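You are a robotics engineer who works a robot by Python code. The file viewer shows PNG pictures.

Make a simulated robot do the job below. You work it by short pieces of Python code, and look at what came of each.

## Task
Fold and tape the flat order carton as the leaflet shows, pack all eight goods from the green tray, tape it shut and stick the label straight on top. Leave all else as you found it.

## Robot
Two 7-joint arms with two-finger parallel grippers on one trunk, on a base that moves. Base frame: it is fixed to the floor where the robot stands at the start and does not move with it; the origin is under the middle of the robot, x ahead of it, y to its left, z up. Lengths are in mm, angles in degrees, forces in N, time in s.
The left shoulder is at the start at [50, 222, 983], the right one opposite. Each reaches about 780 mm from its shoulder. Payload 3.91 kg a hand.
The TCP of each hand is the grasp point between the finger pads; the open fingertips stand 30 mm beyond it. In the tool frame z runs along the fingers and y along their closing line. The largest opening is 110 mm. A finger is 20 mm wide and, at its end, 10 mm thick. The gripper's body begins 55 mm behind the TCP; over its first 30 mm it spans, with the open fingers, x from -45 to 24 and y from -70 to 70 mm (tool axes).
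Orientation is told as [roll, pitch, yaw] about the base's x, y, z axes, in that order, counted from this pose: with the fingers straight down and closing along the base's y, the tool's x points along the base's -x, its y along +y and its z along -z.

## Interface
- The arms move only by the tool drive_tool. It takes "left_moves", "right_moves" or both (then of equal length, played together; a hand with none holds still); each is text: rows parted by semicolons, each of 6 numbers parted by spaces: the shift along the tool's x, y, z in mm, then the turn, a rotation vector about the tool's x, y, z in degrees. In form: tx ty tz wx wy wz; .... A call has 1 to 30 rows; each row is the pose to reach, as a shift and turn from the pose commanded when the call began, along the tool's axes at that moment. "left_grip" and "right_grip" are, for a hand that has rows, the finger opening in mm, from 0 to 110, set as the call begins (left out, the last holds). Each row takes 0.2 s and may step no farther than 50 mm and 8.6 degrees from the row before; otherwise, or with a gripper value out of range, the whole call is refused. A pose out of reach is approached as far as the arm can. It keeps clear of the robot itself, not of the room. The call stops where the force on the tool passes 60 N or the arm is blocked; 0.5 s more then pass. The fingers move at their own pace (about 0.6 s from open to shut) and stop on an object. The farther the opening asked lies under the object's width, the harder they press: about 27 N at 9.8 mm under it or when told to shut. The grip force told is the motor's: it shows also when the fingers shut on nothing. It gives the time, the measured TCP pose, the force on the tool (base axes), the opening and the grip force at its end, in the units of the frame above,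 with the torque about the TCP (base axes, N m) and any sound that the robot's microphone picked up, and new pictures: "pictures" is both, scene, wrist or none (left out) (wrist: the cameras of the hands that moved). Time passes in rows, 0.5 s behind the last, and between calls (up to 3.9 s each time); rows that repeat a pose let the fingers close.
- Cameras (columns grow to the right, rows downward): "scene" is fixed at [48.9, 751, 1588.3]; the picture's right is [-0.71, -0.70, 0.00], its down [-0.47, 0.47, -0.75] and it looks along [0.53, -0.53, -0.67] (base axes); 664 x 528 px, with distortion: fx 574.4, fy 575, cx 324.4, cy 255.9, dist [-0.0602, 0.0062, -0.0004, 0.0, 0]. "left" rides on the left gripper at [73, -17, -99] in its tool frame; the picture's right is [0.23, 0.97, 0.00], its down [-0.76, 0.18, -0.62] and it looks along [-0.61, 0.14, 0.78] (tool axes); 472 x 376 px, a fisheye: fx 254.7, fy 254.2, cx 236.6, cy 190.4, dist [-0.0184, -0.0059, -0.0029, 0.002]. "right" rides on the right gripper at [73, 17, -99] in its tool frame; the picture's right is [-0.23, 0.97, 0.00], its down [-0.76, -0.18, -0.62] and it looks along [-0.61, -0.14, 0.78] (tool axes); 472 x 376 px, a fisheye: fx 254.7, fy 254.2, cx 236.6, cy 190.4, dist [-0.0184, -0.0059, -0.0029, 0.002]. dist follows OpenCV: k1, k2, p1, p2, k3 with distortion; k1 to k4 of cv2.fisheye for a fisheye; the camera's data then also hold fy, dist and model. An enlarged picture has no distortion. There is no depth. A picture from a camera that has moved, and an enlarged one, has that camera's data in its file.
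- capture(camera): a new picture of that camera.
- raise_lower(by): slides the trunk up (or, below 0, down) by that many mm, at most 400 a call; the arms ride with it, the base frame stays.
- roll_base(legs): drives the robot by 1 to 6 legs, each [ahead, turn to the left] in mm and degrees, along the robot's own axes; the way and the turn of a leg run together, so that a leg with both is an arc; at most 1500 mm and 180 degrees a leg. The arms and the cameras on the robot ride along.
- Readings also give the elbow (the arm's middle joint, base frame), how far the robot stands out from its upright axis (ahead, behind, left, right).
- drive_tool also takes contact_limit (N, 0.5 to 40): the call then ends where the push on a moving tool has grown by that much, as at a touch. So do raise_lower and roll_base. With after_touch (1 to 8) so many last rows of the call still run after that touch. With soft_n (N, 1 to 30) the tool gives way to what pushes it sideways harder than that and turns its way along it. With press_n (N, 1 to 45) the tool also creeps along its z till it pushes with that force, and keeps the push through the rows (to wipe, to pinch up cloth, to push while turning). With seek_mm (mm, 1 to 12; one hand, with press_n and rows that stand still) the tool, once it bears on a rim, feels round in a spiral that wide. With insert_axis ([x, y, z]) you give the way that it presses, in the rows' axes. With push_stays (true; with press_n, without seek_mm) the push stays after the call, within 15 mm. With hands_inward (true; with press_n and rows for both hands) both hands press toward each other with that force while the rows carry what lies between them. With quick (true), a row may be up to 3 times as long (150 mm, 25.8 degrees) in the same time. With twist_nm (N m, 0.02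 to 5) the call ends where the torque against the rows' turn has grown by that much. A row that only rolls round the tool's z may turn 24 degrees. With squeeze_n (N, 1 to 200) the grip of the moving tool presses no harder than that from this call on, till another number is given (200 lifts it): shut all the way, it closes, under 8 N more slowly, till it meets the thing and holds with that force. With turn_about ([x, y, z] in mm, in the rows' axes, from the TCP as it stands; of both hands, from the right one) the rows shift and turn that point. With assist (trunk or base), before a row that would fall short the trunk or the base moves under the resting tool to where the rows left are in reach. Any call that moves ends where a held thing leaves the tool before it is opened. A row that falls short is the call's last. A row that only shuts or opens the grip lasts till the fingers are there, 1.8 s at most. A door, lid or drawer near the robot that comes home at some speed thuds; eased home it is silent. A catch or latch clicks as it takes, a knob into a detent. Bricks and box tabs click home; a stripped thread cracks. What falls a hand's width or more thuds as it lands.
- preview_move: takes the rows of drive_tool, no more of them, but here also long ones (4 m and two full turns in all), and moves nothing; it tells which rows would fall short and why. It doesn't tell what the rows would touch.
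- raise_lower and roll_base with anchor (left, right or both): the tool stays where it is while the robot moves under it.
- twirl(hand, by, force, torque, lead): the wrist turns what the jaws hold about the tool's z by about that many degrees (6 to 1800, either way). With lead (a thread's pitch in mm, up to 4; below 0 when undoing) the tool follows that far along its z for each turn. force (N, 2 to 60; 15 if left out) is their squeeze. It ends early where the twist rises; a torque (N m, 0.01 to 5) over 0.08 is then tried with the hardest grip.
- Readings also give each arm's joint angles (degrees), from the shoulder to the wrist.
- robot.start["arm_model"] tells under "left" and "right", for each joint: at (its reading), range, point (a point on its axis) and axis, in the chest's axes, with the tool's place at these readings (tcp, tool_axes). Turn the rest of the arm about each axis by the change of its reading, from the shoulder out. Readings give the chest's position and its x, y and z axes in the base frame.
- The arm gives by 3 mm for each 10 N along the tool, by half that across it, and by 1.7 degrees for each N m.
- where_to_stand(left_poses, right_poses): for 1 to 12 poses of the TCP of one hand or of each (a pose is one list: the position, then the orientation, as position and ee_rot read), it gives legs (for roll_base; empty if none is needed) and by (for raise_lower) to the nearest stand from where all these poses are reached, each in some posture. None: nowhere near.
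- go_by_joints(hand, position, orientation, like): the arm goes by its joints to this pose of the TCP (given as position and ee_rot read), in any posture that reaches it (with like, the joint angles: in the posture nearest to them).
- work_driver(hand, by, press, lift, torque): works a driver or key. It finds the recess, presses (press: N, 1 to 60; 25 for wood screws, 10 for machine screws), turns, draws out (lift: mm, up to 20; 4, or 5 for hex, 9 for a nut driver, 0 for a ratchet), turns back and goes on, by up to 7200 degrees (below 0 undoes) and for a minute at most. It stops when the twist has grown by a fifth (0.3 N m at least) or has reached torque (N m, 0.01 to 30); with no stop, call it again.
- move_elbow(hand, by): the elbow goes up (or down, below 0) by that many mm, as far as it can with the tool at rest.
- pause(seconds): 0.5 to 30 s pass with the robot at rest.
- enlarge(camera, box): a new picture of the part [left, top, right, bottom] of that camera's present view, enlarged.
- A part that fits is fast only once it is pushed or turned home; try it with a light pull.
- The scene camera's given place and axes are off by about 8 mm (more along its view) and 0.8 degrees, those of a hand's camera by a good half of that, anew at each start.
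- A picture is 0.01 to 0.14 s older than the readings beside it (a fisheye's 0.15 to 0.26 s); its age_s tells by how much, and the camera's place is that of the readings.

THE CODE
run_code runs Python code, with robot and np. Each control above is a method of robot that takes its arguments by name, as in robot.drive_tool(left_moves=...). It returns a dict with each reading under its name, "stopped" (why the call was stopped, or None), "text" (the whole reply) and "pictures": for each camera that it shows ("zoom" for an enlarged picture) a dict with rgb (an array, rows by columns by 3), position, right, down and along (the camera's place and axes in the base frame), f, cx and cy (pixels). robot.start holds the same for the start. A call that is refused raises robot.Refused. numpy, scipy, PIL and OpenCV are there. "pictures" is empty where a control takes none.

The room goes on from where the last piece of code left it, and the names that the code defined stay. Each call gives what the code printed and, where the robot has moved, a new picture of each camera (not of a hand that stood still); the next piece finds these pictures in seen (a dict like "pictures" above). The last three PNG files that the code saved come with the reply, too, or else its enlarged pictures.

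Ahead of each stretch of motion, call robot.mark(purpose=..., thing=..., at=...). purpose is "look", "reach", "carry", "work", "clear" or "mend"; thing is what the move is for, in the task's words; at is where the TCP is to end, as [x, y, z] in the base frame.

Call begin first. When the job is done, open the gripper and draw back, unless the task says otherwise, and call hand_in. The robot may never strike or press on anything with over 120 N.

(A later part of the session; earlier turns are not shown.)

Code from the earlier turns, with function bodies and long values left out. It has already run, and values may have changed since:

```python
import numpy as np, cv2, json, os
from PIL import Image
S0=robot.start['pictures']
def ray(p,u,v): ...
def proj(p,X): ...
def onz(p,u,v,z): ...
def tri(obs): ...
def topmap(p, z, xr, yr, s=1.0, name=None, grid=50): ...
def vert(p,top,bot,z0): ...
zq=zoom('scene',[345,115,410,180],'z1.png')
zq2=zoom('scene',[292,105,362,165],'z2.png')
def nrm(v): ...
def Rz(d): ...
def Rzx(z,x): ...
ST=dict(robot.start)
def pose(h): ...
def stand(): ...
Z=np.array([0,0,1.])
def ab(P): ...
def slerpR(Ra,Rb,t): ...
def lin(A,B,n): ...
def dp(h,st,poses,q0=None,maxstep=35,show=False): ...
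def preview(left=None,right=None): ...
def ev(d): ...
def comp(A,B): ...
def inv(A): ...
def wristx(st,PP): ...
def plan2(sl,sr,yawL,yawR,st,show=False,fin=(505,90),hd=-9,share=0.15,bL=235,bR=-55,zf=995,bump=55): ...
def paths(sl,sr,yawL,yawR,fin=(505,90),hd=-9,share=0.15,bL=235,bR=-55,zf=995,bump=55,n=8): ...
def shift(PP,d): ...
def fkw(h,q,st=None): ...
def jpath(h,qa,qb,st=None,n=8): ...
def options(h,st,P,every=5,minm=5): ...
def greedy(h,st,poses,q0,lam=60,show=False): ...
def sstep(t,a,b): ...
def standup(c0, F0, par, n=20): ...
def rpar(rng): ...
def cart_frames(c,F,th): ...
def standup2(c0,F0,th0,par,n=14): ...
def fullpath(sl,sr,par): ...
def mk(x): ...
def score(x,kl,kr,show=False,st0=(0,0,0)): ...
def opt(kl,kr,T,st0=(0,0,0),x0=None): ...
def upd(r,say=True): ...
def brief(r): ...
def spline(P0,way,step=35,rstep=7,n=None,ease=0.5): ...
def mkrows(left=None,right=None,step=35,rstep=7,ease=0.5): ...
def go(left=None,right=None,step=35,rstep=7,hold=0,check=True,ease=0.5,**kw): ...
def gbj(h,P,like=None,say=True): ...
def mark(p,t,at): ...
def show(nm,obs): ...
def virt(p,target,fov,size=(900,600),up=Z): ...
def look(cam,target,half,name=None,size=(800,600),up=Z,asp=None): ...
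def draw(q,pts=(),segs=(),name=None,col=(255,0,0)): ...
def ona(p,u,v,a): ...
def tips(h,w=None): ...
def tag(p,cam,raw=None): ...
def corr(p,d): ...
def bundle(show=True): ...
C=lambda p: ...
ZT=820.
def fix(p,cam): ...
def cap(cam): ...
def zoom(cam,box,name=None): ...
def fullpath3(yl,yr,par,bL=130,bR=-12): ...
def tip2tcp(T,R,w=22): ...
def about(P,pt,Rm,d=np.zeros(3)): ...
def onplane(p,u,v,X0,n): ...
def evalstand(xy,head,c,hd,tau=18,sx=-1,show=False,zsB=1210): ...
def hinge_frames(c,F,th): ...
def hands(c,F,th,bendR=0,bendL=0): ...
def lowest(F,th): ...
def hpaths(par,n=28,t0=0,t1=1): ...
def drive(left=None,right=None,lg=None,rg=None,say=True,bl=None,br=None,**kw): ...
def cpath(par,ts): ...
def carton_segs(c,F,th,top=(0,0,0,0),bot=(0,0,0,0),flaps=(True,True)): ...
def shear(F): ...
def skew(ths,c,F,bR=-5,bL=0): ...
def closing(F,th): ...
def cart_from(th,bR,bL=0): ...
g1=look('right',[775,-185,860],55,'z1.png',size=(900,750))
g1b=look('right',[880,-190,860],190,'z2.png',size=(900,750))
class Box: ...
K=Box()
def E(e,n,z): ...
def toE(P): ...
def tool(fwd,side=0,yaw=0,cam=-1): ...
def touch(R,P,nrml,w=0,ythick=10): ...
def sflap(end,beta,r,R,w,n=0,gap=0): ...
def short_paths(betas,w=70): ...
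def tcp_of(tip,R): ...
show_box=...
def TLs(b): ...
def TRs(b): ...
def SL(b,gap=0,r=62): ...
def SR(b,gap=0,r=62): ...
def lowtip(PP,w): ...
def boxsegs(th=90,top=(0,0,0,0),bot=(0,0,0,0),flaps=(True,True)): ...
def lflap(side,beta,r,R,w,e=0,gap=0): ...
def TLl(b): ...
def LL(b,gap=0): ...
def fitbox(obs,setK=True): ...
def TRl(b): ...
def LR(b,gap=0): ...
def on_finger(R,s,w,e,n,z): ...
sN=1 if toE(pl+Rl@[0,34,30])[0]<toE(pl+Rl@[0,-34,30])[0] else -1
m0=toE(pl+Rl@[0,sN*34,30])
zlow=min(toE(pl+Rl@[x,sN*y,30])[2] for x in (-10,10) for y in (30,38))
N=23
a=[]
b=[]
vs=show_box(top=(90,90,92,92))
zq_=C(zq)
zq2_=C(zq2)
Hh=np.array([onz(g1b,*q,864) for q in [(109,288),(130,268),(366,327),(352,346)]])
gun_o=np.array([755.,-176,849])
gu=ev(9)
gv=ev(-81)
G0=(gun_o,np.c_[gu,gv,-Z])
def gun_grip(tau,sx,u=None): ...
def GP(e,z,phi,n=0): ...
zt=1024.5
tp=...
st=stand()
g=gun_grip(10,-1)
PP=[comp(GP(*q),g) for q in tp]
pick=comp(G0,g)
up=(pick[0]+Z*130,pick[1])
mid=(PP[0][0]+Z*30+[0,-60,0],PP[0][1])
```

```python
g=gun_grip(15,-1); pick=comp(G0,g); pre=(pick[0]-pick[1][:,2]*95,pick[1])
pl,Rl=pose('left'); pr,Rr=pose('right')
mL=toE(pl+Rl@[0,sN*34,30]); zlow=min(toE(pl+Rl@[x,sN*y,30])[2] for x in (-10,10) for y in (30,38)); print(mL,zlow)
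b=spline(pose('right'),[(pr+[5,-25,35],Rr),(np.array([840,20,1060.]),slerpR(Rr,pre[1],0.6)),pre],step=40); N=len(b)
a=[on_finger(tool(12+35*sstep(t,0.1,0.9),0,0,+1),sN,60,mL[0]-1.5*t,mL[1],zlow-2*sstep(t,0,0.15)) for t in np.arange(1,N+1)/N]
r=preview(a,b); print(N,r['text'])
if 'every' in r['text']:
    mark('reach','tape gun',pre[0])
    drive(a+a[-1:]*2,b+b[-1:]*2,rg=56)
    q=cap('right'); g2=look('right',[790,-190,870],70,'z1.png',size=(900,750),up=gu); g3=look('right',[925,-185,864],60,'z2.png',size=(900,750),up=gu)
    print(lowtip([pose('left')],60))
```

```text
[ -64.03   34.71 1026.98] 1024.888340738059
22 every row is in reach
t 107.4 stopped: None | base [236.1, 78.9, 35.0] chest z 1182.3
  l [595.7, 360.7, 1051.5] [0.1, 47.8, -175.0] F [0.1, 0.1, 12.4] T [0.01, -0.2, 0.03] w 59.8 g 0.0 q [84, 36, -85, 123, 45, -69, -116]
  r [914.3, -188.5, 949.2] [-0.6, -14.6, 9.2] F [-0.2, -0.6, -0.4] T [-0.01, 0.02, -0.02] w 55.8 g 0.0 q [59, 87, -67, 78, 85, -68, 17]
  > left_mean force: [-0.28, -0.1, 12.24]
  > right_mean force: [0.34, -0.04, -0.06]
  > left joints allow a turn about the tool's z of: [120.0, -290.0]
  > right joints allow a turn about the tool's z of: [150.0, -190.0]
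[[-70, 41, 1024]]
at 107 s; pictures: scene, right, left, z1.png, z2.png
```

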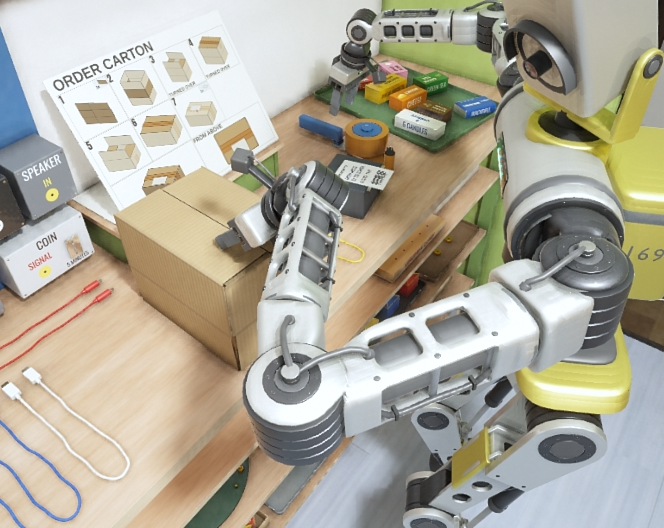

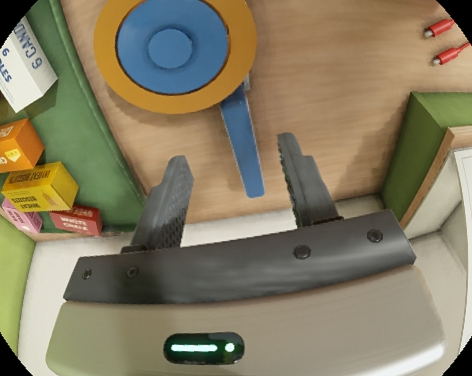

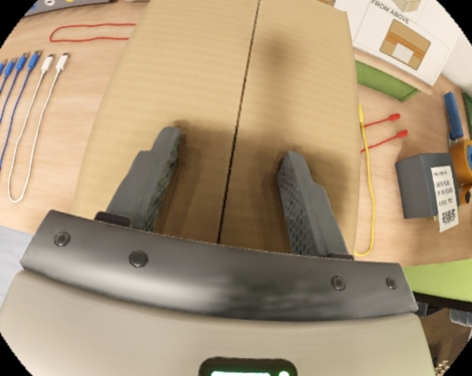

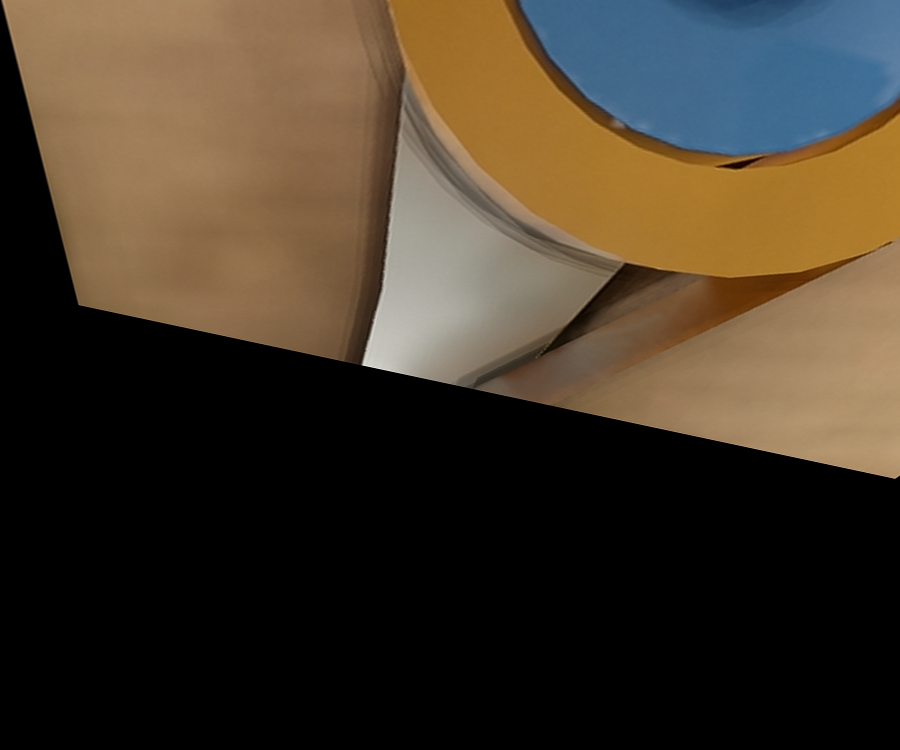

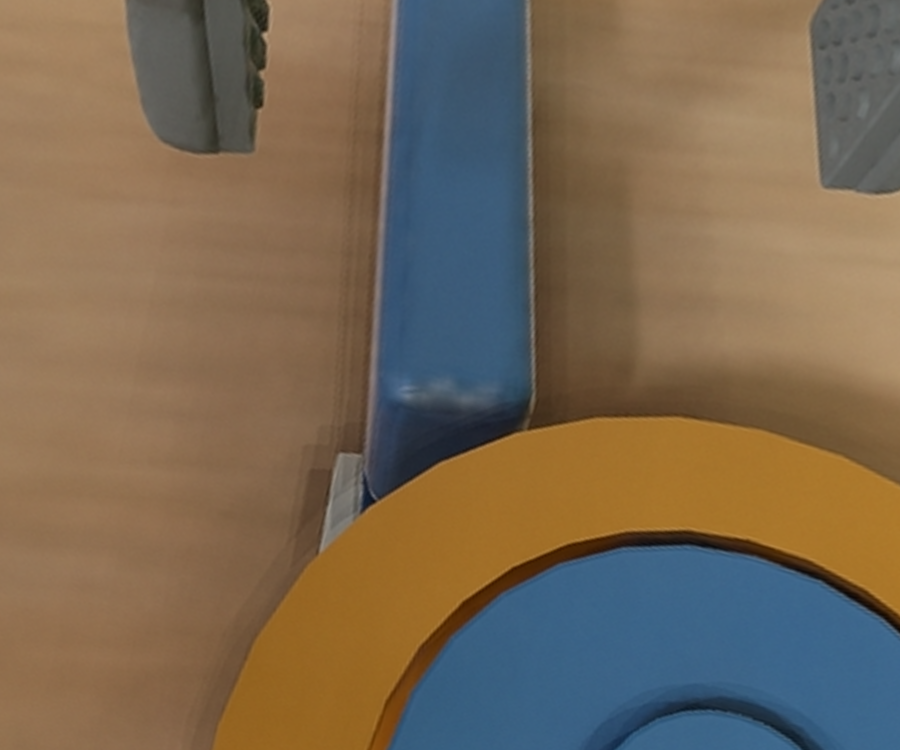

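```python
gz=zoom('right',[85,0,305,215]); 
topmap(gz,864,(790,1070),(-300,-120),0.35,'z1.png',20)
sg=look('scene',[890,-195,860],120,'z2.png',size=(900,600))
gv_=virt(gz,[900,-200,865],75,(800,800),up=gu); Image.fromarray(gv_['rgb']).save('z3.png')
```

```text
at 107 s; pictures: z1.png, z2.png, z3.png
```

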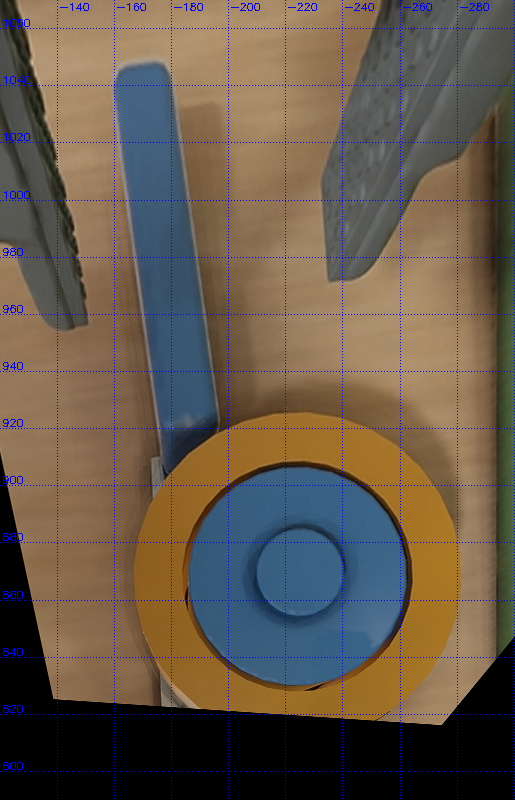

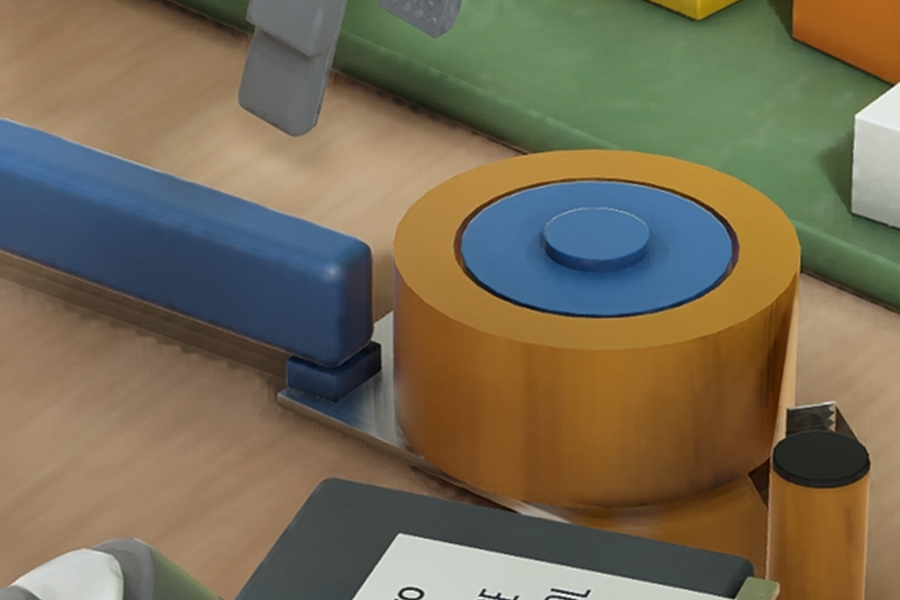

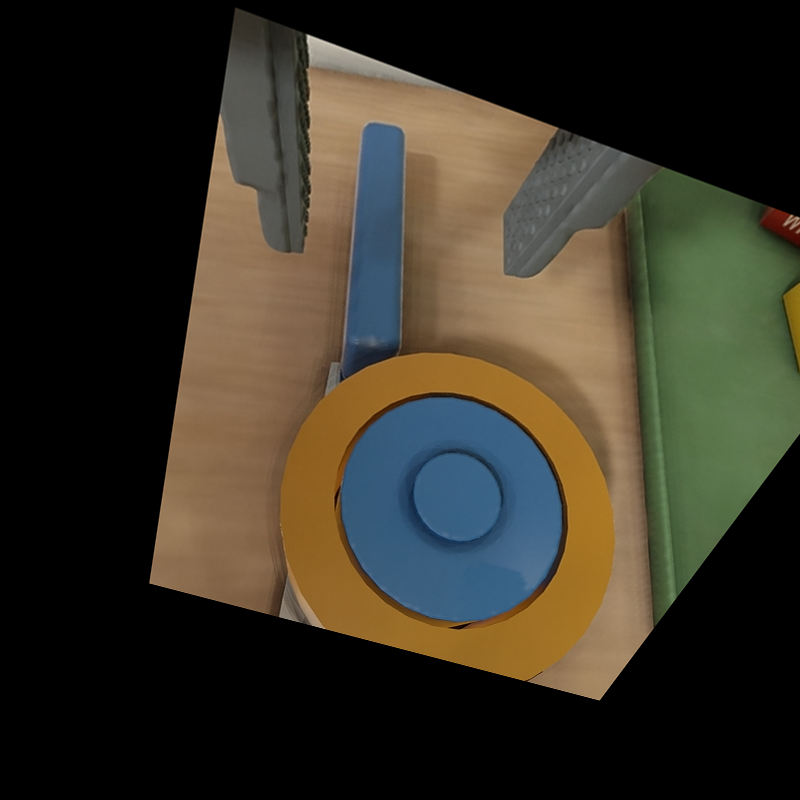

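```python
Xk=show('hub knob top',[(gv_,458,496),(sg,596,234)]); Xr=show('roll top centre',[(gv_,452,508),(sg,596,248)])
show('plate corner',[(gv_,330,363),(sg,278,395)])
print('finger in scene',[np.round(proj(sg,t)[0]) for t in tips('right')])
zt_=Xr[2]
roll_h=onz(gv_,452,508,zt_); roll_s=onz(sg,596,248,zt_); print(roll_h,roll_s)
rl=onz(sg,821,456,zt_+1)+roll_h-roll_s; bt=onz(sg,835,403,zt_+2)+roll_h-roll_s; print('roller',rl,'teeth',bt,'roller dia',np.linalg.norm(onz(sg,773,456,zt_+1)-onz(sg,870,456,zt_+1)))
print('roller (right cam)',onz(g1,538,357,zt_+1)-onz(g1b,508,327,zt_)+roll_h,'teeth',onz(g1,515,230,zt_+2)-onz(g1b,508,327,zt_)+roll_h)
zhh=zt_-9
h1=(onz(gv_,362,135,zhh-2)+onz(gv_,405,135,zhh-2))/2; h2=(onz(gv_,346,335,zhh-2)+onz(gv_,402,335,zhh-2))/2
print(h1,h2,np.degrees(np.arctan2(*(h1-h2)[[1,0]])),np.linalg.norm(onz(gv_,346,335,zhh-2)-onz(gv_,402,335,zhh-2)))
print('roll height',vert(sg,(596,349),(590,507),zt_-48))
```

```text
hub knob top [ 863.53 -222.02  878.95] ab [ 717.48 -529.33  878.95] [1.0, 1.0]
roll top centre [ 861.19 -220.77  875.9 ] ab [ 715.78 -527.3   875.9 ] [0.1, 0.1]
plate corner [ 930.81 -169.97  825.78] ab [ 799.36 -506.28  825.78] [0.6, 0.6]
finger in scene [array([313., 133.]), array([251.,  97.]), array([430.,  48.]), array([369.,  14.])]
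[ 861.25 -220.73  875.9 ] [ 861.12 -220.8   875.9 ]
roller [ 749.99 -176.28  876.9 ] teeth [ 762.29 -197.39  877.9 ] roller dia 24.074384794411706
roller (right cam) [ 750.24 -177.29  876.9 ] teeth [ 763.78 -198.88  877.9 ]
[1038.27 -170.11  864.9 ] [ 924.91 -186.05  864.9 ] 8.002308680359475 21.499624105172774
roll height (array([ 827.6 , -180.05,  827.9 ]), np.float64(47.84786543427231))
at 107 s; pictures: none, as the robot has not moved
```

```python
gun_o=np.array([750.1,-176.8,852.]); gu=ev(8); gv=ev(-82); G0=(gun_o,np.c_[gu,gv,-Z])
def gun_grip(tau=15,sx=-1,u=185):
    t=np.radians(tau); z=np.array([np.sin(t),0,np.cos(t)]); tip=np.array([u,33.5,19.]); return tip-30*z,Rzx(z,[sx,0,0])
gG=gun_grip(); pick=comp(G0,gG)
mark('reach','tape gun',pick[0])
go(right=[(pick[0]-pick[1][:,2]*45,pick[1]),pick],rg=44,step=20)
drive(right=[pick]*2,rg=0,squeeze_n=200)
gG=comp(inv(G0),pose('right')); print(gG[0]); GUNREF=cap('right')
mark('carry','tape gun',pick[0]+Z*20)
p,R=pose('right'); drive(right=[(p+Z*z,R) for z in (3,9,16,20,20,20,20)])
sg=look('scene',[890,-195,870],170,'z2.png',size=(900,600))
```

```text
t 108.8 stopped: None | base [236.1, 78.9, 35.0] chest z 1181.1
  l [595.6, 360.7, 1051.5] [0.1, 47.8, -175.0] F [0.2, -0.4, 11.0] T [0.01, -0.17, 0.0] w 59.8 g 0.1 q [84, 36, -84, 123, 45, -70, -116]
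  r [929.2, -186.6, 861.0] [-0.2, -15.1, 8.3] F [0.2, 0.3, 0.3] T [0.0, -0.01, 0.01] w 43.7 g 0.1 q [59, 79, -80, 67, 88, -55, 15]
  > right joints allow a turn about the tool's z of: [150.0, -180.0]
t 109.3 stopped: None | base [236.1, 78.9, 35.0] chest z 1181.1
  l [595.6, 360.7, 1051.5] [0.1, 47.8, -175.0] F [0.0, -0.5, 13.5] T [0.03, -0.24, -0.01] w 59.8 g 0.0 q [84, 36, -84, 123, 45, -70, -116]
  r [929.3, -184.4, 861.8] [-0.1, -15.1, 7.8] F [-0.3, -0.2, 1.2] T [0.08, 0.26, -0.06] w 22.1 g 27.2 q [59, 79, -80, 67, 88, -55, 16]
  > right joints allow a turn about the tool's z of: [150.0, -180.0]
[176.4   32.47  -9.8 ]
t 110.8 stopped: None | base [236.1, 78.9, 35.0] chest z 1181.1
  l [595.9, 360.6, 1051.5] [0.1, 47.8, -175.0] F [-0.7, -0.2, 11.5] T [0.0, -0.21, 0.01] w 59.8 g 0.0 q [84, 36, -84, 123, 45, -70, -116]
  r [930.3, -185.1, 883.6] [0.3, -15.2, 7.8] F [0.6, -0.2, -3.4] T [0.15, -0.25, 0.0] w 22.2 g 26.6 q [61, 80, -78, 68, 88, -58, 16]
  > left_mean force: [-0.12, -0.31, 12.24]
  > right_mean force: [0.31, -0.07, -3.94]
  > right joints allow a turn about the tool's z of: [150.0, -180.0]
at 111 s; pictures: scene, right, z2.png
```

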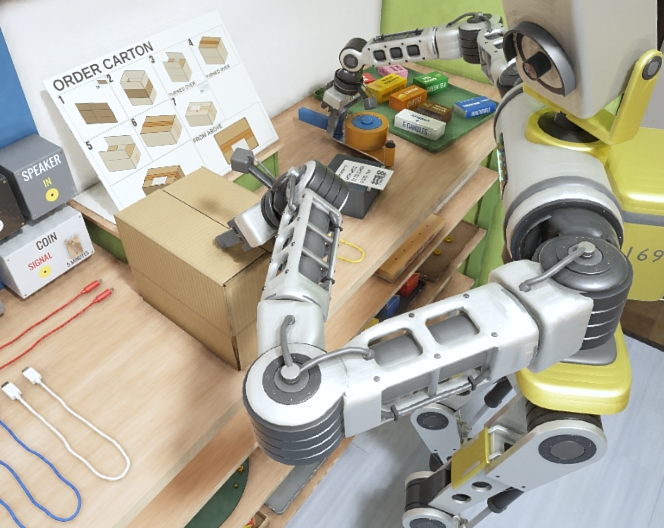

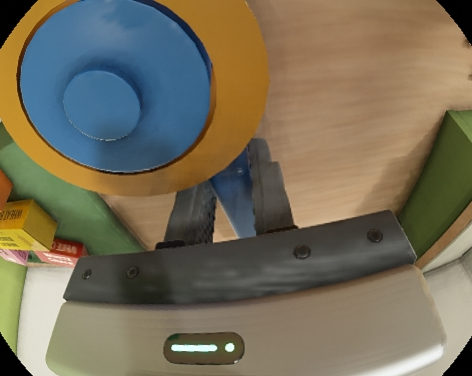

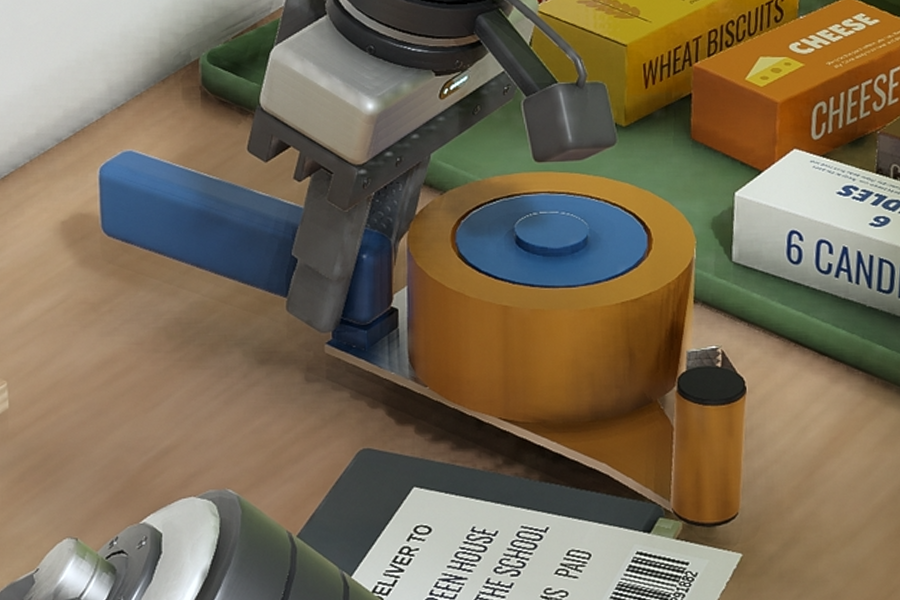

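```python
def circ(G,c,r,n=24): return [(comp(G,(np.array(c)+r*np.array([np.cos(a),np.sin(a),0]),np.eye(3)))[0],comp(G,(np.array(c)+r*np.array([np.cos(a+2*np.pi/n),np.sin(a+2*np.pi/n),0]),np.eye(3)))[0]) for a in np.arange(n)*2*np.pi/n]
def gunsegs(G):
    T=lambda p: G[0]+G[1]@np.array(p,float)
    return circ(G,[0,0,-25],12,12)+circ(G,[0,0,25],12,12)+circ(G,[104,59,-24],53.5)+circ(G,[104,59,-28],14,12)+[(T([9.8,22.9,-26]),T([9.8,22.9,26])),(T([170,22.5,-15]),T([296,22.5,-15])),(T([170,44.5,-15]),T([296,44.5,-15])),(T([170,22.5,15]),T([296,22.5,15]))]
def gun_now(): return comp(pose('right'),inv(gG))
now=cap('right')
Image.fromarray(np.hstack([GUNREF['rgb'],now['rgb'],cv2.absdiff(GUNREF['rgb'],now['rgb'])])).save('z1.png')
draw(sg,segs=gunsegs(gun_now()),name='z2.png')
vs=show_box(top=(90,90,92,92),name='z3.png')
```

```text
at 111 s; pictures: z1.png, z2.png, z3.png
```

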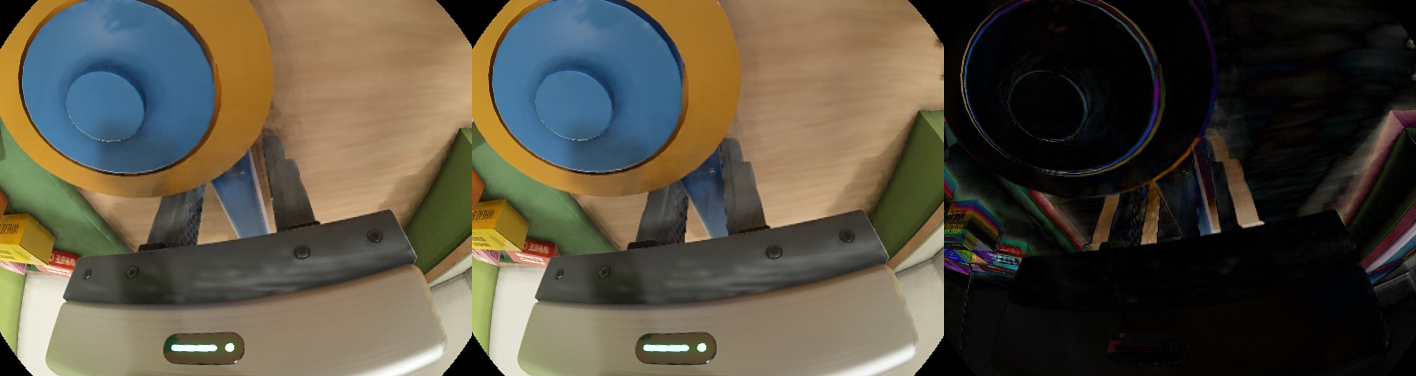

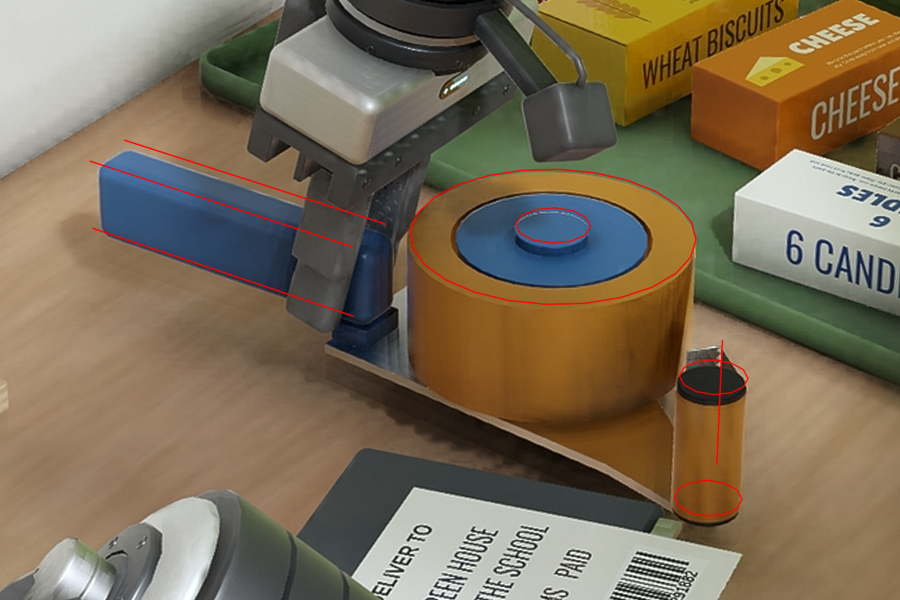

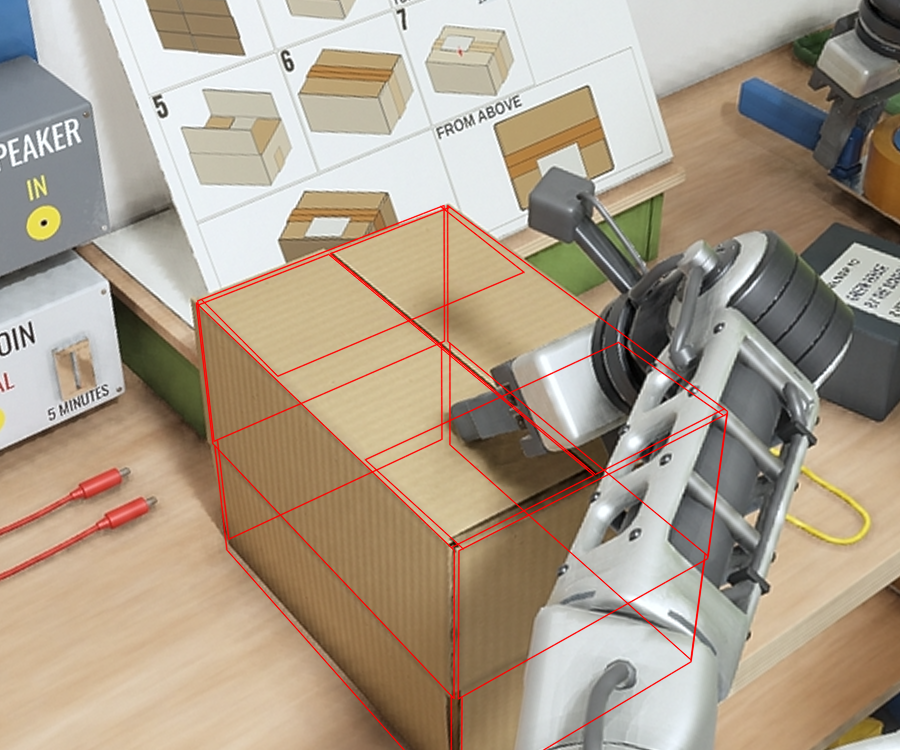

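```python
Lf0=np.array([873.2,422.7,914.6]); ld=ev(-81.7); lb=ev(8.3)
o,d=ray(C(S0['scene']),42,80); Ltop=o+d*((Lf0-o)@ld)/(d@ld); print('leaflet top left',Ltop)
lup=nrm(Ltop-Lf0); lno=np.cross(ld,lup); lno*=np.sign(lno[2]); Llen=np.linalg.norm(Ltop-Lf0); print(lup,lno,Llen)
def d_leaf(P):
    Q=np.atleast_2d(P)-Lf0; s=np.clip(Q@ld,-15,470); t=np.clip(Q@lup,-25,Llen); return np.linalg.norm(Q-s[:,None]*ld-t[:,None]*lup,axis=1)
def d_box(P,c,hd,half):
    Q=(np.atleast_2d(P)-c)@Rz(hd); D=np.abs(Q)-half; return np.linalg.norm(np.maximum(D,0),axis=1)+np.minimum(D.max(1),0)
def gunpts():
    A=np.arange(16)*np.pi/8; P=[]
    for t in (-26,28):
        P+=[[12*np.cos(a),12*np.sin(a),t] for a in A]+[[104+54*np.cos(a),59+54*np.sin(a),t] for a in A]+[[10,23,t]]
    P+=[[u,v,t] for u in (200,250,297) for v in (22,45) for t in (-15,15)]+[[u,-8+0.15*u,28] for u in (20,60,100,140,180)]
    return np.array(P,float)
HANDPTS=np.array([[x,y,z] for x in (-45,24) for y in (-70,0,70) for z in (-55,-85,-120)]+[[x,y,z] for x in (62,105) for y in (-35,35) for z in (-88,-125)]+[[45*np.cos(a),45*np.sin(a),z] for a in np.arange(8)*np.pi/4 for z in (-150,-190,-235)],float)
def world(P,pts): return P[0]+pts@P[1].T
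def clear_gun(PP,top=None):
    top=top or K.zh+3; out=[]
    for P in PP:
        G=comp(P,inv(gG)); a=world(G,gunpts()); h=world(P,HANDPTS); al=np.r_[a,h]
        bx=lambda X: d_box(X,E(0,0,(top+ZT)/2),K.hd,np.array([134,95,(top-ZT)/2])).min()
        out.append([d_leaf(al).min(),d_box(al,np.array([738,-40,858]),22,np.array([70,62,40])).min(),bx(a),bx(h),al[:,2].min()-ZT])
    return np.round(out).astype(int)
def HG(G): return comp(G,gG)
Gs=GP(166,zt-55,97); Gn=gun_now()
way=[HG((np.array([755,-150,935.]),slerpR(Gn[1],Gs[1],0.12))),HG((np.array([790,20,965.]),slerpR(Gn[1],Gs[1],0.6))),HG(GP(168,zt-52,97,-135)),HG(Gs)]
b=spline(pose('right'),way,step=32,rstep=6); print(len(b)); print('leaflet printer box(gun) box(hand) table'); print(clear_gun(b).T)
print(preview(right=b)['text'])
tp=[(146,zt-55,97),(146,zt,92),(133,zt+12,75),(60,zt+12,62),(0,zt+12,60),(-60,zt+12,50),(-133,zt+12,42),(-146,zt,35),(-146,zt-55,33),(-146,zt-55,50)]
print(preview(right=b[3::4]+[b[-1]]+[HG(GP(*q)) for q in tp[:5]])['text'])
```

```text
leaflet top left [1018.99  443.97 1179.25]
[0.48 0.07 0.87] [-0.86 -0.13  0.49] 302.8992948192693
28
leaflet printer box(gun) box(hand) table
[[ 70  69  71  75  71  50  27   6   0   6   9  24  27  23  17  10   5   1   0   0   0   3   3   2   1   1   0   0]
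 [ 55  50  45  38  32  29  29  30  32  35  36  38  39  42  52  70  80 103 132 156 170 183 189 193 197 202 208 214]
 [437 432 425 417 406 391 373 354 333 309 284 259 235 210 187 163 140 115  88  59  36  23  23  23  23  22  21  20]
 [404 398 391 383 373 363 351 340 328 315 302 288 274 259 245 231 216 200 180 154 130 107  85  65  48  38  36  35]
 [ 36  49  63  75  85  93 101 106 110 113 114 116 117 119 121 123 126 130 134 138 140 141 141 140 140 139 138 138]]
every row is in reach
every row is in reach
at 111 s; pictures: scene
```

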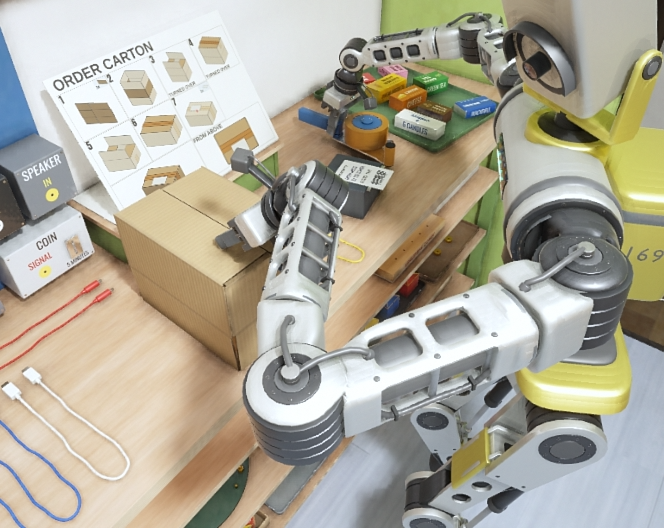

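```python
Gs=GP(156,zt-52,90)
way=[HG((np.array([730,-150,945.]),slerpR(Gn[1],Gs[1],0.14))),HG((np.array([715,10,975.]),slerpR(Gn[1],Gs[1],0.55))),HG((E(135,-230,982),slerpR(Gn[1],Gs[1],0.9))),HG(GP(158,zt-46,90,-115)),HG(Gs)]
b=spline(pose('right'),way,step=32,rstep=6); print(len(b)); print('leaflet printer box(gun) box(hand) table'); print(clear_gun(b).T)
r=preview(right=b); print(r['text'])
```

```text
29
leaflet printer box(gun) box(hand) table
[[ 72  74  80  86  68  46  17  14  31  52  74  95  97  93  83  70  57  44  33  26  22  19  17  15  14  12  11  10   9]
 [ 55  50  44  36  31  30  32  35  39  43  45  47  49  53  60  68  80  86 100 118 142 162 179 185 188 191 196 202 207]
 [438 434 428 421 410 395 374 348 318 288 261 234 211 194 183 171 158 145 127 105  77  41  13  12  12  12  11  11  10]
 [405 399 393 382 372 360 347 334 320 306 289 274 260 250 244 240 235 228 218 199 170 136 103  77  53  33  21  20  19]
 [ 37  50  63  77  90  99 107 113 117 121 123 125 127 130 133 136 140 143 146 147 146 146 146 146 146 145 143 142 140]]
every row is in reach
at 111 s; pictures: scene
```

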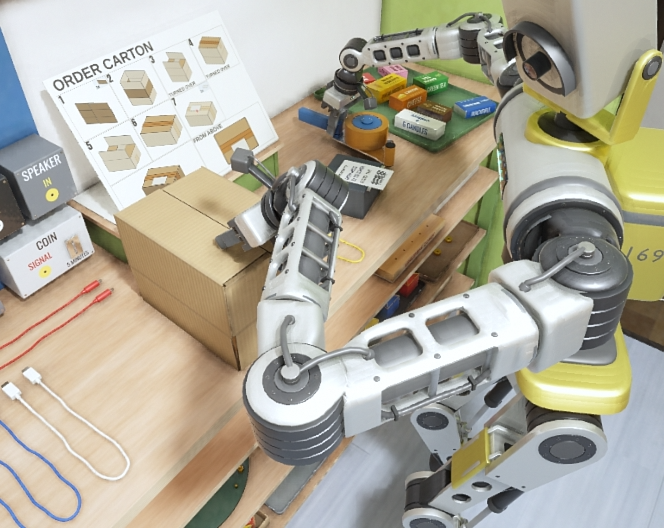

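```python
Gs=GP(155,zt-50,87)
way=[HG((np.array([715,-155,948.]),slerpR(Gn[1],Gs[1],0.14))),HG((np.array([700,0,978.]),slerpR(Gn[1],Gs[1],0.55))),HG((E(130,-230,984),slerpR(Gn[1],Gs[1],0.9))),HG(GP(157,zt-46,87,-130))]
b=spline(pose('right'),way,step=32,rstep=6); print(len(b)); print(clear_gun(b).T)
r=preview(right=b); print(r['text'])
if 'every' in r['text']:
    mark('carry','tape gun',b[-1][0])
    drive(right=b+b[-1:]*2)
    G=gun_now(); sg=look('scene',G[0]+Z*110,170,size=(750,850)); draw(sg,segs=gunsegs(G),name='z2.png')
    ql=look('left',E(140,-60,1040),150,size=(900,700)); draw(ql,segs=gunsegs(G)+boxsegs(top=(90,90,90,90),flaps=(True,False)),name='z1.png')
```

```text
25
[[ 73  78  87  87  69  45  26  33  52  75  98 117 116 111 101  88  75  61  49  41  36  32  29  26  24]
 [ 55  50  43  36  32  32  34  38  43  46  48  50  52  55  61  69  78  84  93 106 122 142 157 166 177]
 [439 435 430 424 414 398 375 347 317 288 264 241 219 202 190 178 166 153 137 118  98  75  51  28  13]
 [405 400 393 383 373 363 351 339 327 313 297 282 268 258 251 246 240 234 224 212 192 169 145 123 104]
 [ 37  50  64  79  92 102 110 116 121 124 126 128 130 133 135 139 142 146 148 149 148 148 147 147 147]]
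every row is in reach
t 116.8 stopped: None | base [236.1, 78.9, 35.0] chest z 1183.3
  l [595.5, 360.5, 1051.5] [0.1, 47.8, -175.0] F [-0.9, 0.4, 13.7] T [0.06, -0.21, 0.0] w 59.8 g 0.1 q [84, 36, -85, 123, 45, -70, -116]
  r [874.5, 245.4, 1153.0] [-170.1, -75.1, -95.0] F [-0.5, -0.3, -3.4] T [-0.07, 0.08, -0.04] w 22.2 g 27.4 q [50, 36, -24, 66, 140, -55, -83]
  > left_mean force: [0.13, 0.09, 12.61]
  > right_mean force: [0.31, 0.58, -4.45]
  > right joints allow a turn about the tool's z of: [260.0, -100.0]
at 117 s; pictures: scene, right, z2.png, z1.png
```

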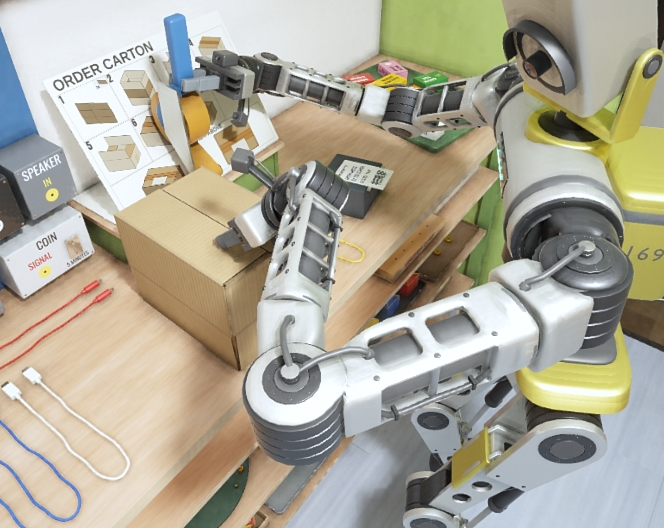

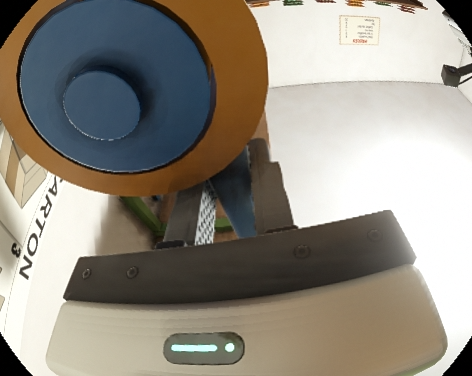

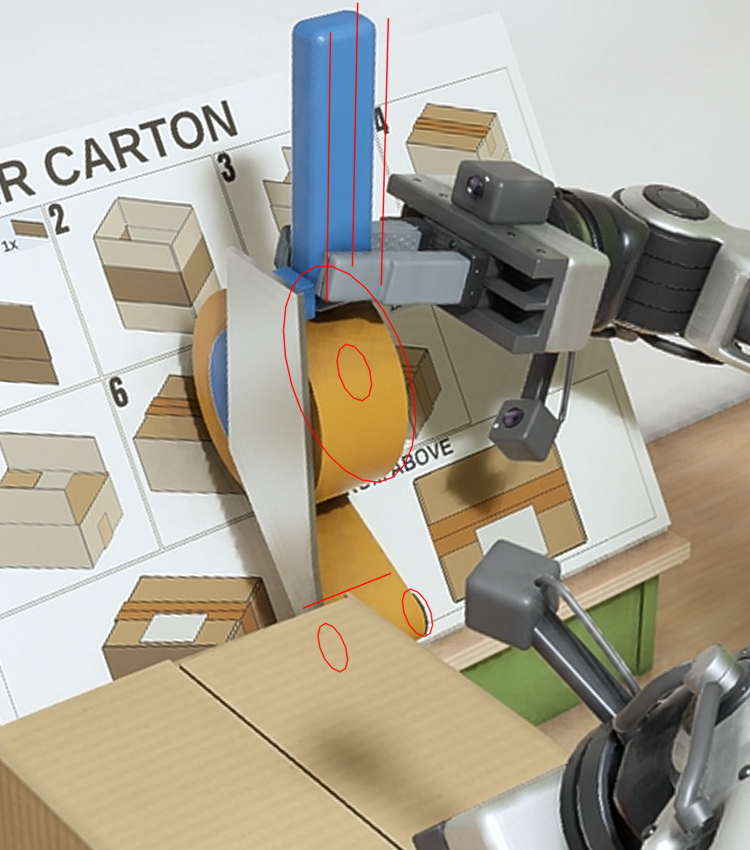

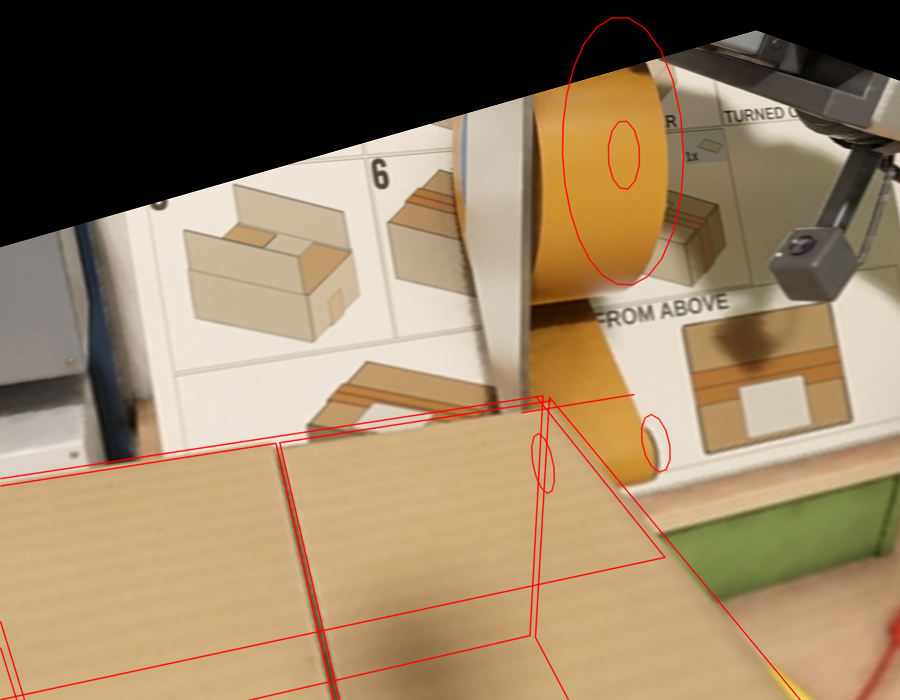

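```python
s1=look('scene',G[0]+G[1]@[0,0,-25],40,size=(450,450)); l1=look('left',G[0]+G[1]@[0,0,-25],40,size=(450,450))
s2=look('scene',E(130,-45,1024),70,size=(450,450)); l2=look('left',E(130,-45,1024),70,size=(450,450))
Image.fromarray(np.vstack([np.hstack([draw(s1,segs=gunsegs(G)),draw(l1,segs=gunsegs(G))]),np.hstack([s2['rgb'],l2['rgb']])])).save('z1.png')
```

```text
at 117 s; pictures: z1.png
```

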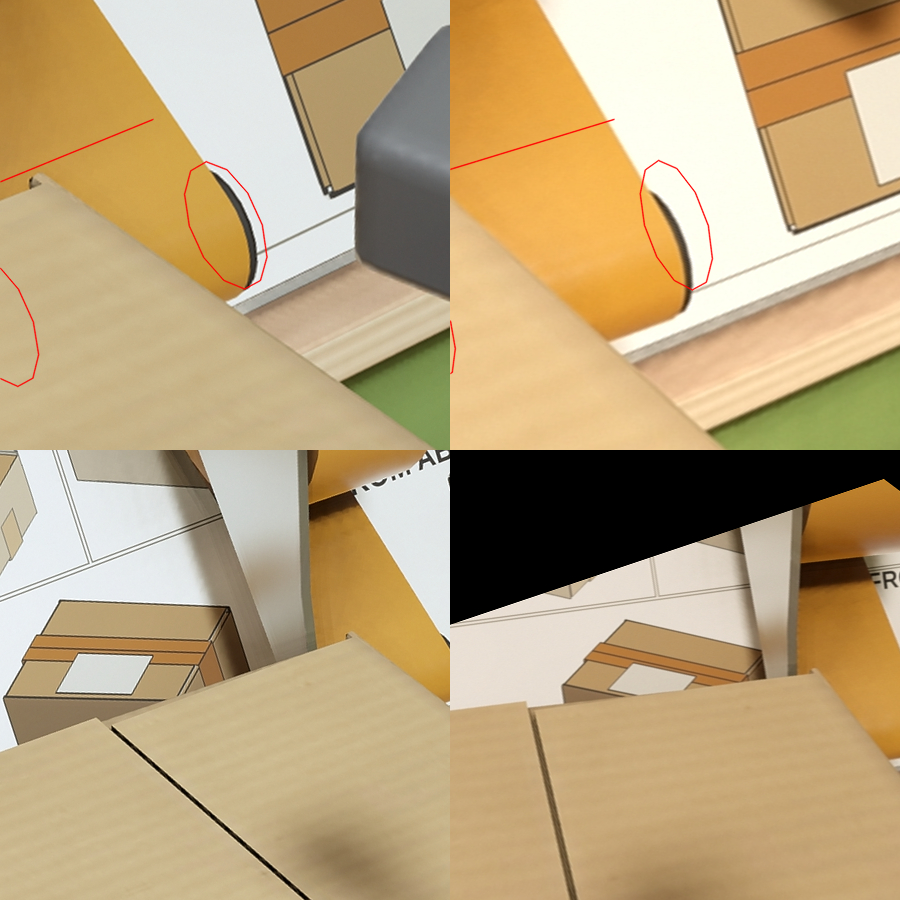

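```python
for nm,a_,b_ in [('left flap corner',(97,268),(76,252)),('right flap corner',(112,277),(85,262)),('far right corner',(349,183),(365,221))]:
    print(nm,toE(tri([(s2,*a_),(l2,*b_)])[0]),toE(onz(s2,*a_,1024.5)),toE(onz(l2,*b_,1024.5)))
X,e=tri([(s1,217,231),(l1,206,251)]); print('roller end',toE(X),e,'model',toE(G[0]+G[1]@[0,0,-25]))
print('seam near the fingers',toE(onz(cap('left'),221,225,1024.5)),toE(onz(cap('left'),240,100,1024.5)))
```

```text
left flap corner [ 130.98    1.02 1022.36] [ 130.62    1.33 1024.5 ] [ 124.67    1.68 1024.5 ]
right flap corner [ 125.5    -0.97 1021.63] [ 123.89    0.12 1024.5 ] [ 118.55   -0.26 1024.5 ]
far right corner [ 132.47  -93.6  1019.19] [ 128.25  -90.93 1024.5 ] [ 120.87  -87.8  1024.5 ]
roller end [ 145.67 -142.43  982.52] [1.9, 1.9] model [ 157.96 -153.89  975.36]
seam near the fingers [-101.55   -0.15 1024.5 ] [ -22.66    1.21 1024.5 ]
at 117 s; pictures: none, as the robot has not moved
```

```python
NG=-1.5
def rep():
    G=gun_now(); f=np.array(ST.get('right_mean force',ST['right_contact_force'])); fl=np.array(ST.get('left_mean force',ST['left_contact_force']))
    f0=np.array(ST['right_contact_force']); u=G[1][:,0]
    print('  roller',toE(G[0]),'phi',round(np.degrees(np.arctan2(u[2],-u@ev(K.hd))),1),'F(e,n,z) less weight',toE(f0+K.c)+[0,0,3.9],'T_n',round(np.array(ST['right_torque'])@ev(K.hd+90),2),'left',toE(np.array(ST['left_contact_force'])+K.c),lowtip([pose('left')],60))
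def gshots(half=110):
    G=gun_now(); a=look('left',G[0]+Z*25,half,size=(700,600)); b=look('scene',G[0]+Z*25,half+40,size=(700,600))
    Image.fromarray(np.hstack([a['rgb'],b['rgb']])).save('z1.png'); return a,b
b=spline(pose('right'),[HG(GP(154,zt-47,87,-50)),HG(GP(153,zt-48,87,NG))],step=22)
mark('carry','tape gun',b[-1][0])
drive(right=b); rep()
mark('work','press the tape on the far wall',HG(GP(140,zt-48,87,NG))[0])
drive(right=[HG(GP(e,zt-48,87,NG)) for e in (148,144,141,138,135,132,132,132)],contact_limit=4.5); rep(); gshots();
```

```text
t 119.0 stopped: None | base [236.1, 78.9, 35.0] chest z 1182.0
  l [595.5, 360.7, 1051.4] [0.1, 47.8, -175.0] F [0.0, 0.6, 12.7] T [0.0, -0.2, -0.02] w 59.8 g 0.0 q [84, 36, -84, 123, 45, -70, -116]
  r [857.9, 371.2, 1153.9] [-168.7, -74.5, -95.8] F [-0.7, 1.1, -3.7] T [-0.05, 0.08, 0.01] w 22.2 g 27.0 q [60, 19, -29, 50, 134, -50, -88]
  > right joints allow a turn about the tool's z of: [270.0, -90.0]
  roller [153.62  -0.73 975.97] phi 86.8 F(e,n,z) less weight [-0.6   1.16  0.2 ] T_n 0.08 left [ 0.05  0.6  12.7 ] [[-71, 41, 1024]]
t 120.5 stopped: stopped in row 5 (right hand): the force on the tool changed by as much as was asked; the commanded pose now lies on the row's line, as far along as the tool got | base [236.1, 78.9, 35.0] chest z 1182.0
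  l [597.6, 360.0, 1055.3] [0.3, 48.5, -175.1] F [-0.5, 0.0, 6.3] T [0.04, -0.07, -0.01] w 60.0 g 0.1 q [84, 36, -84, 124, 45, -70, -116]
  r [846.6, 368.9, 1155.8] [-163.5, -74.5, -101.6] F [1.3, -0.2, -3.7] T [-0.06, -0.02, 0.01] w 22.2 g 26.7 q [58, 21, -30, 57, 133, -47, -87]
  > right joints allow a turn about the tool's z of: [270.0, -90.0]
  > heard: rip
  > stopped in row 5 (right hand): the force on the tool changed by as much as was asked; the commanded pose now lies on the row's line, as far along as the tool got
  roller [146.5   -2.79 977.34] phi 85.4 F(e,n,z) less weight [ 1.28 -0.31  0.2 ] T_n -0.01 left [-0.5   0.04  6.3 ] [[-68, 40, 1028]]
at 120 s; pictures: scene, right, left, z1.png
```

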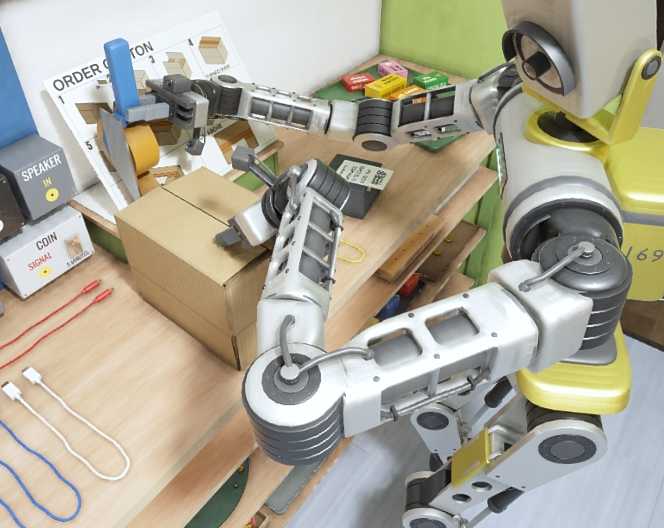

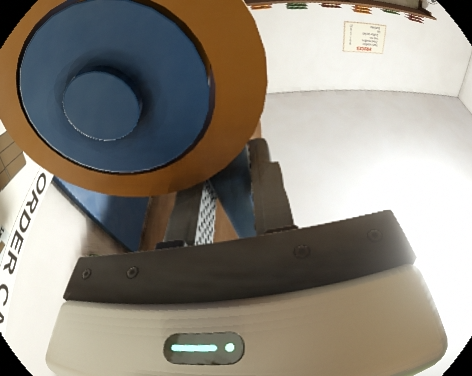

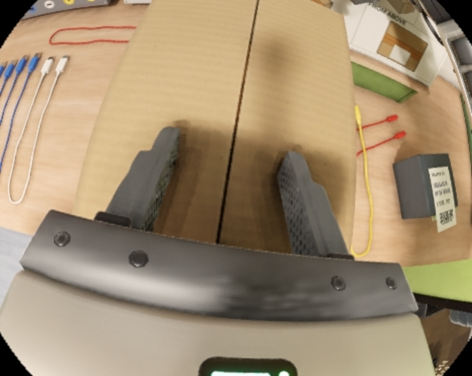

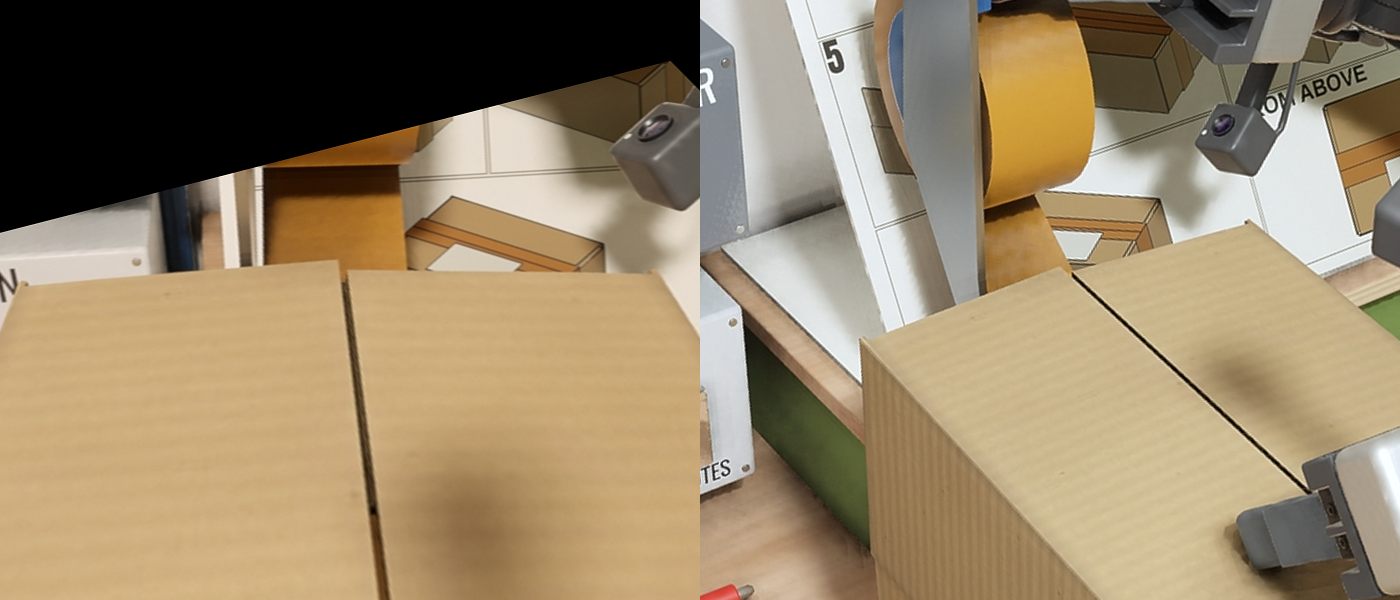

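```python
pl,Rl=pose('left'); RLhold=tool(47.5,0,0,+1)
a=[(pl+E(-1,0.5,-2.5)-K.c,RLhold),(pl+E(-2,0.5,-5.5)-K.c,RLhold)]
b=[HG(GP(e,z,87,NG)) for e,z in [(145,zt-47),(142,zt-47),(138,zt-47),(136,zt-47),(136,zt-44),(136,zt-38),(136,zt-30),(136,zt-22),(136,zt-16),(136,zt-16),(136,zt-16)]]
mark('work','tape the bottom seam',b[-1][0])
drive(a,b); BR=b[-1]; rep(); gshots();
```

```text
t 122.8 stopped: None | base [236.1, 78.9, 35.0] chest z 1181.8
  l [594.8, 360.2, 1052.7] [0.0, 47.9, -174.7] F [0.1, 0.1, 9.8] T [0.03, -0.17, 0.02] w 59.9 g 0.0 q [84, 36, -84, 124, 45, -70, -116]
  r [841.5, 368.9, 1186.3] [-165.6, -74.5, -99.6] F [3.4, 0.0, -4.6] T [-0.04, -0.56, -0.06] w 22.2 g 27.5 q [60, 22, -30, 60, 131, -45, -81]
  > left_mean force: [-0.45, -0.05, 10.57]
  > right_mean force: [3.7, 0.0, -4.84]
  > left joints allow a turn about the tool's z of: [120.0, -290.0]
  > right joints allow a turn about the tool's z of: [260.0, -100.0]
  > heard: rip
  roller [ 139.74   -1.88 1008.04] phi 86.0 F(e,n,z) less weight [ 3.39 -0.29 -0.7 ] T_n -0.55 left [0.11 0.09 9.8 ] [[-72, 41, 1025]]
at 123 s; pictures: scene, right, left, z1.png
```

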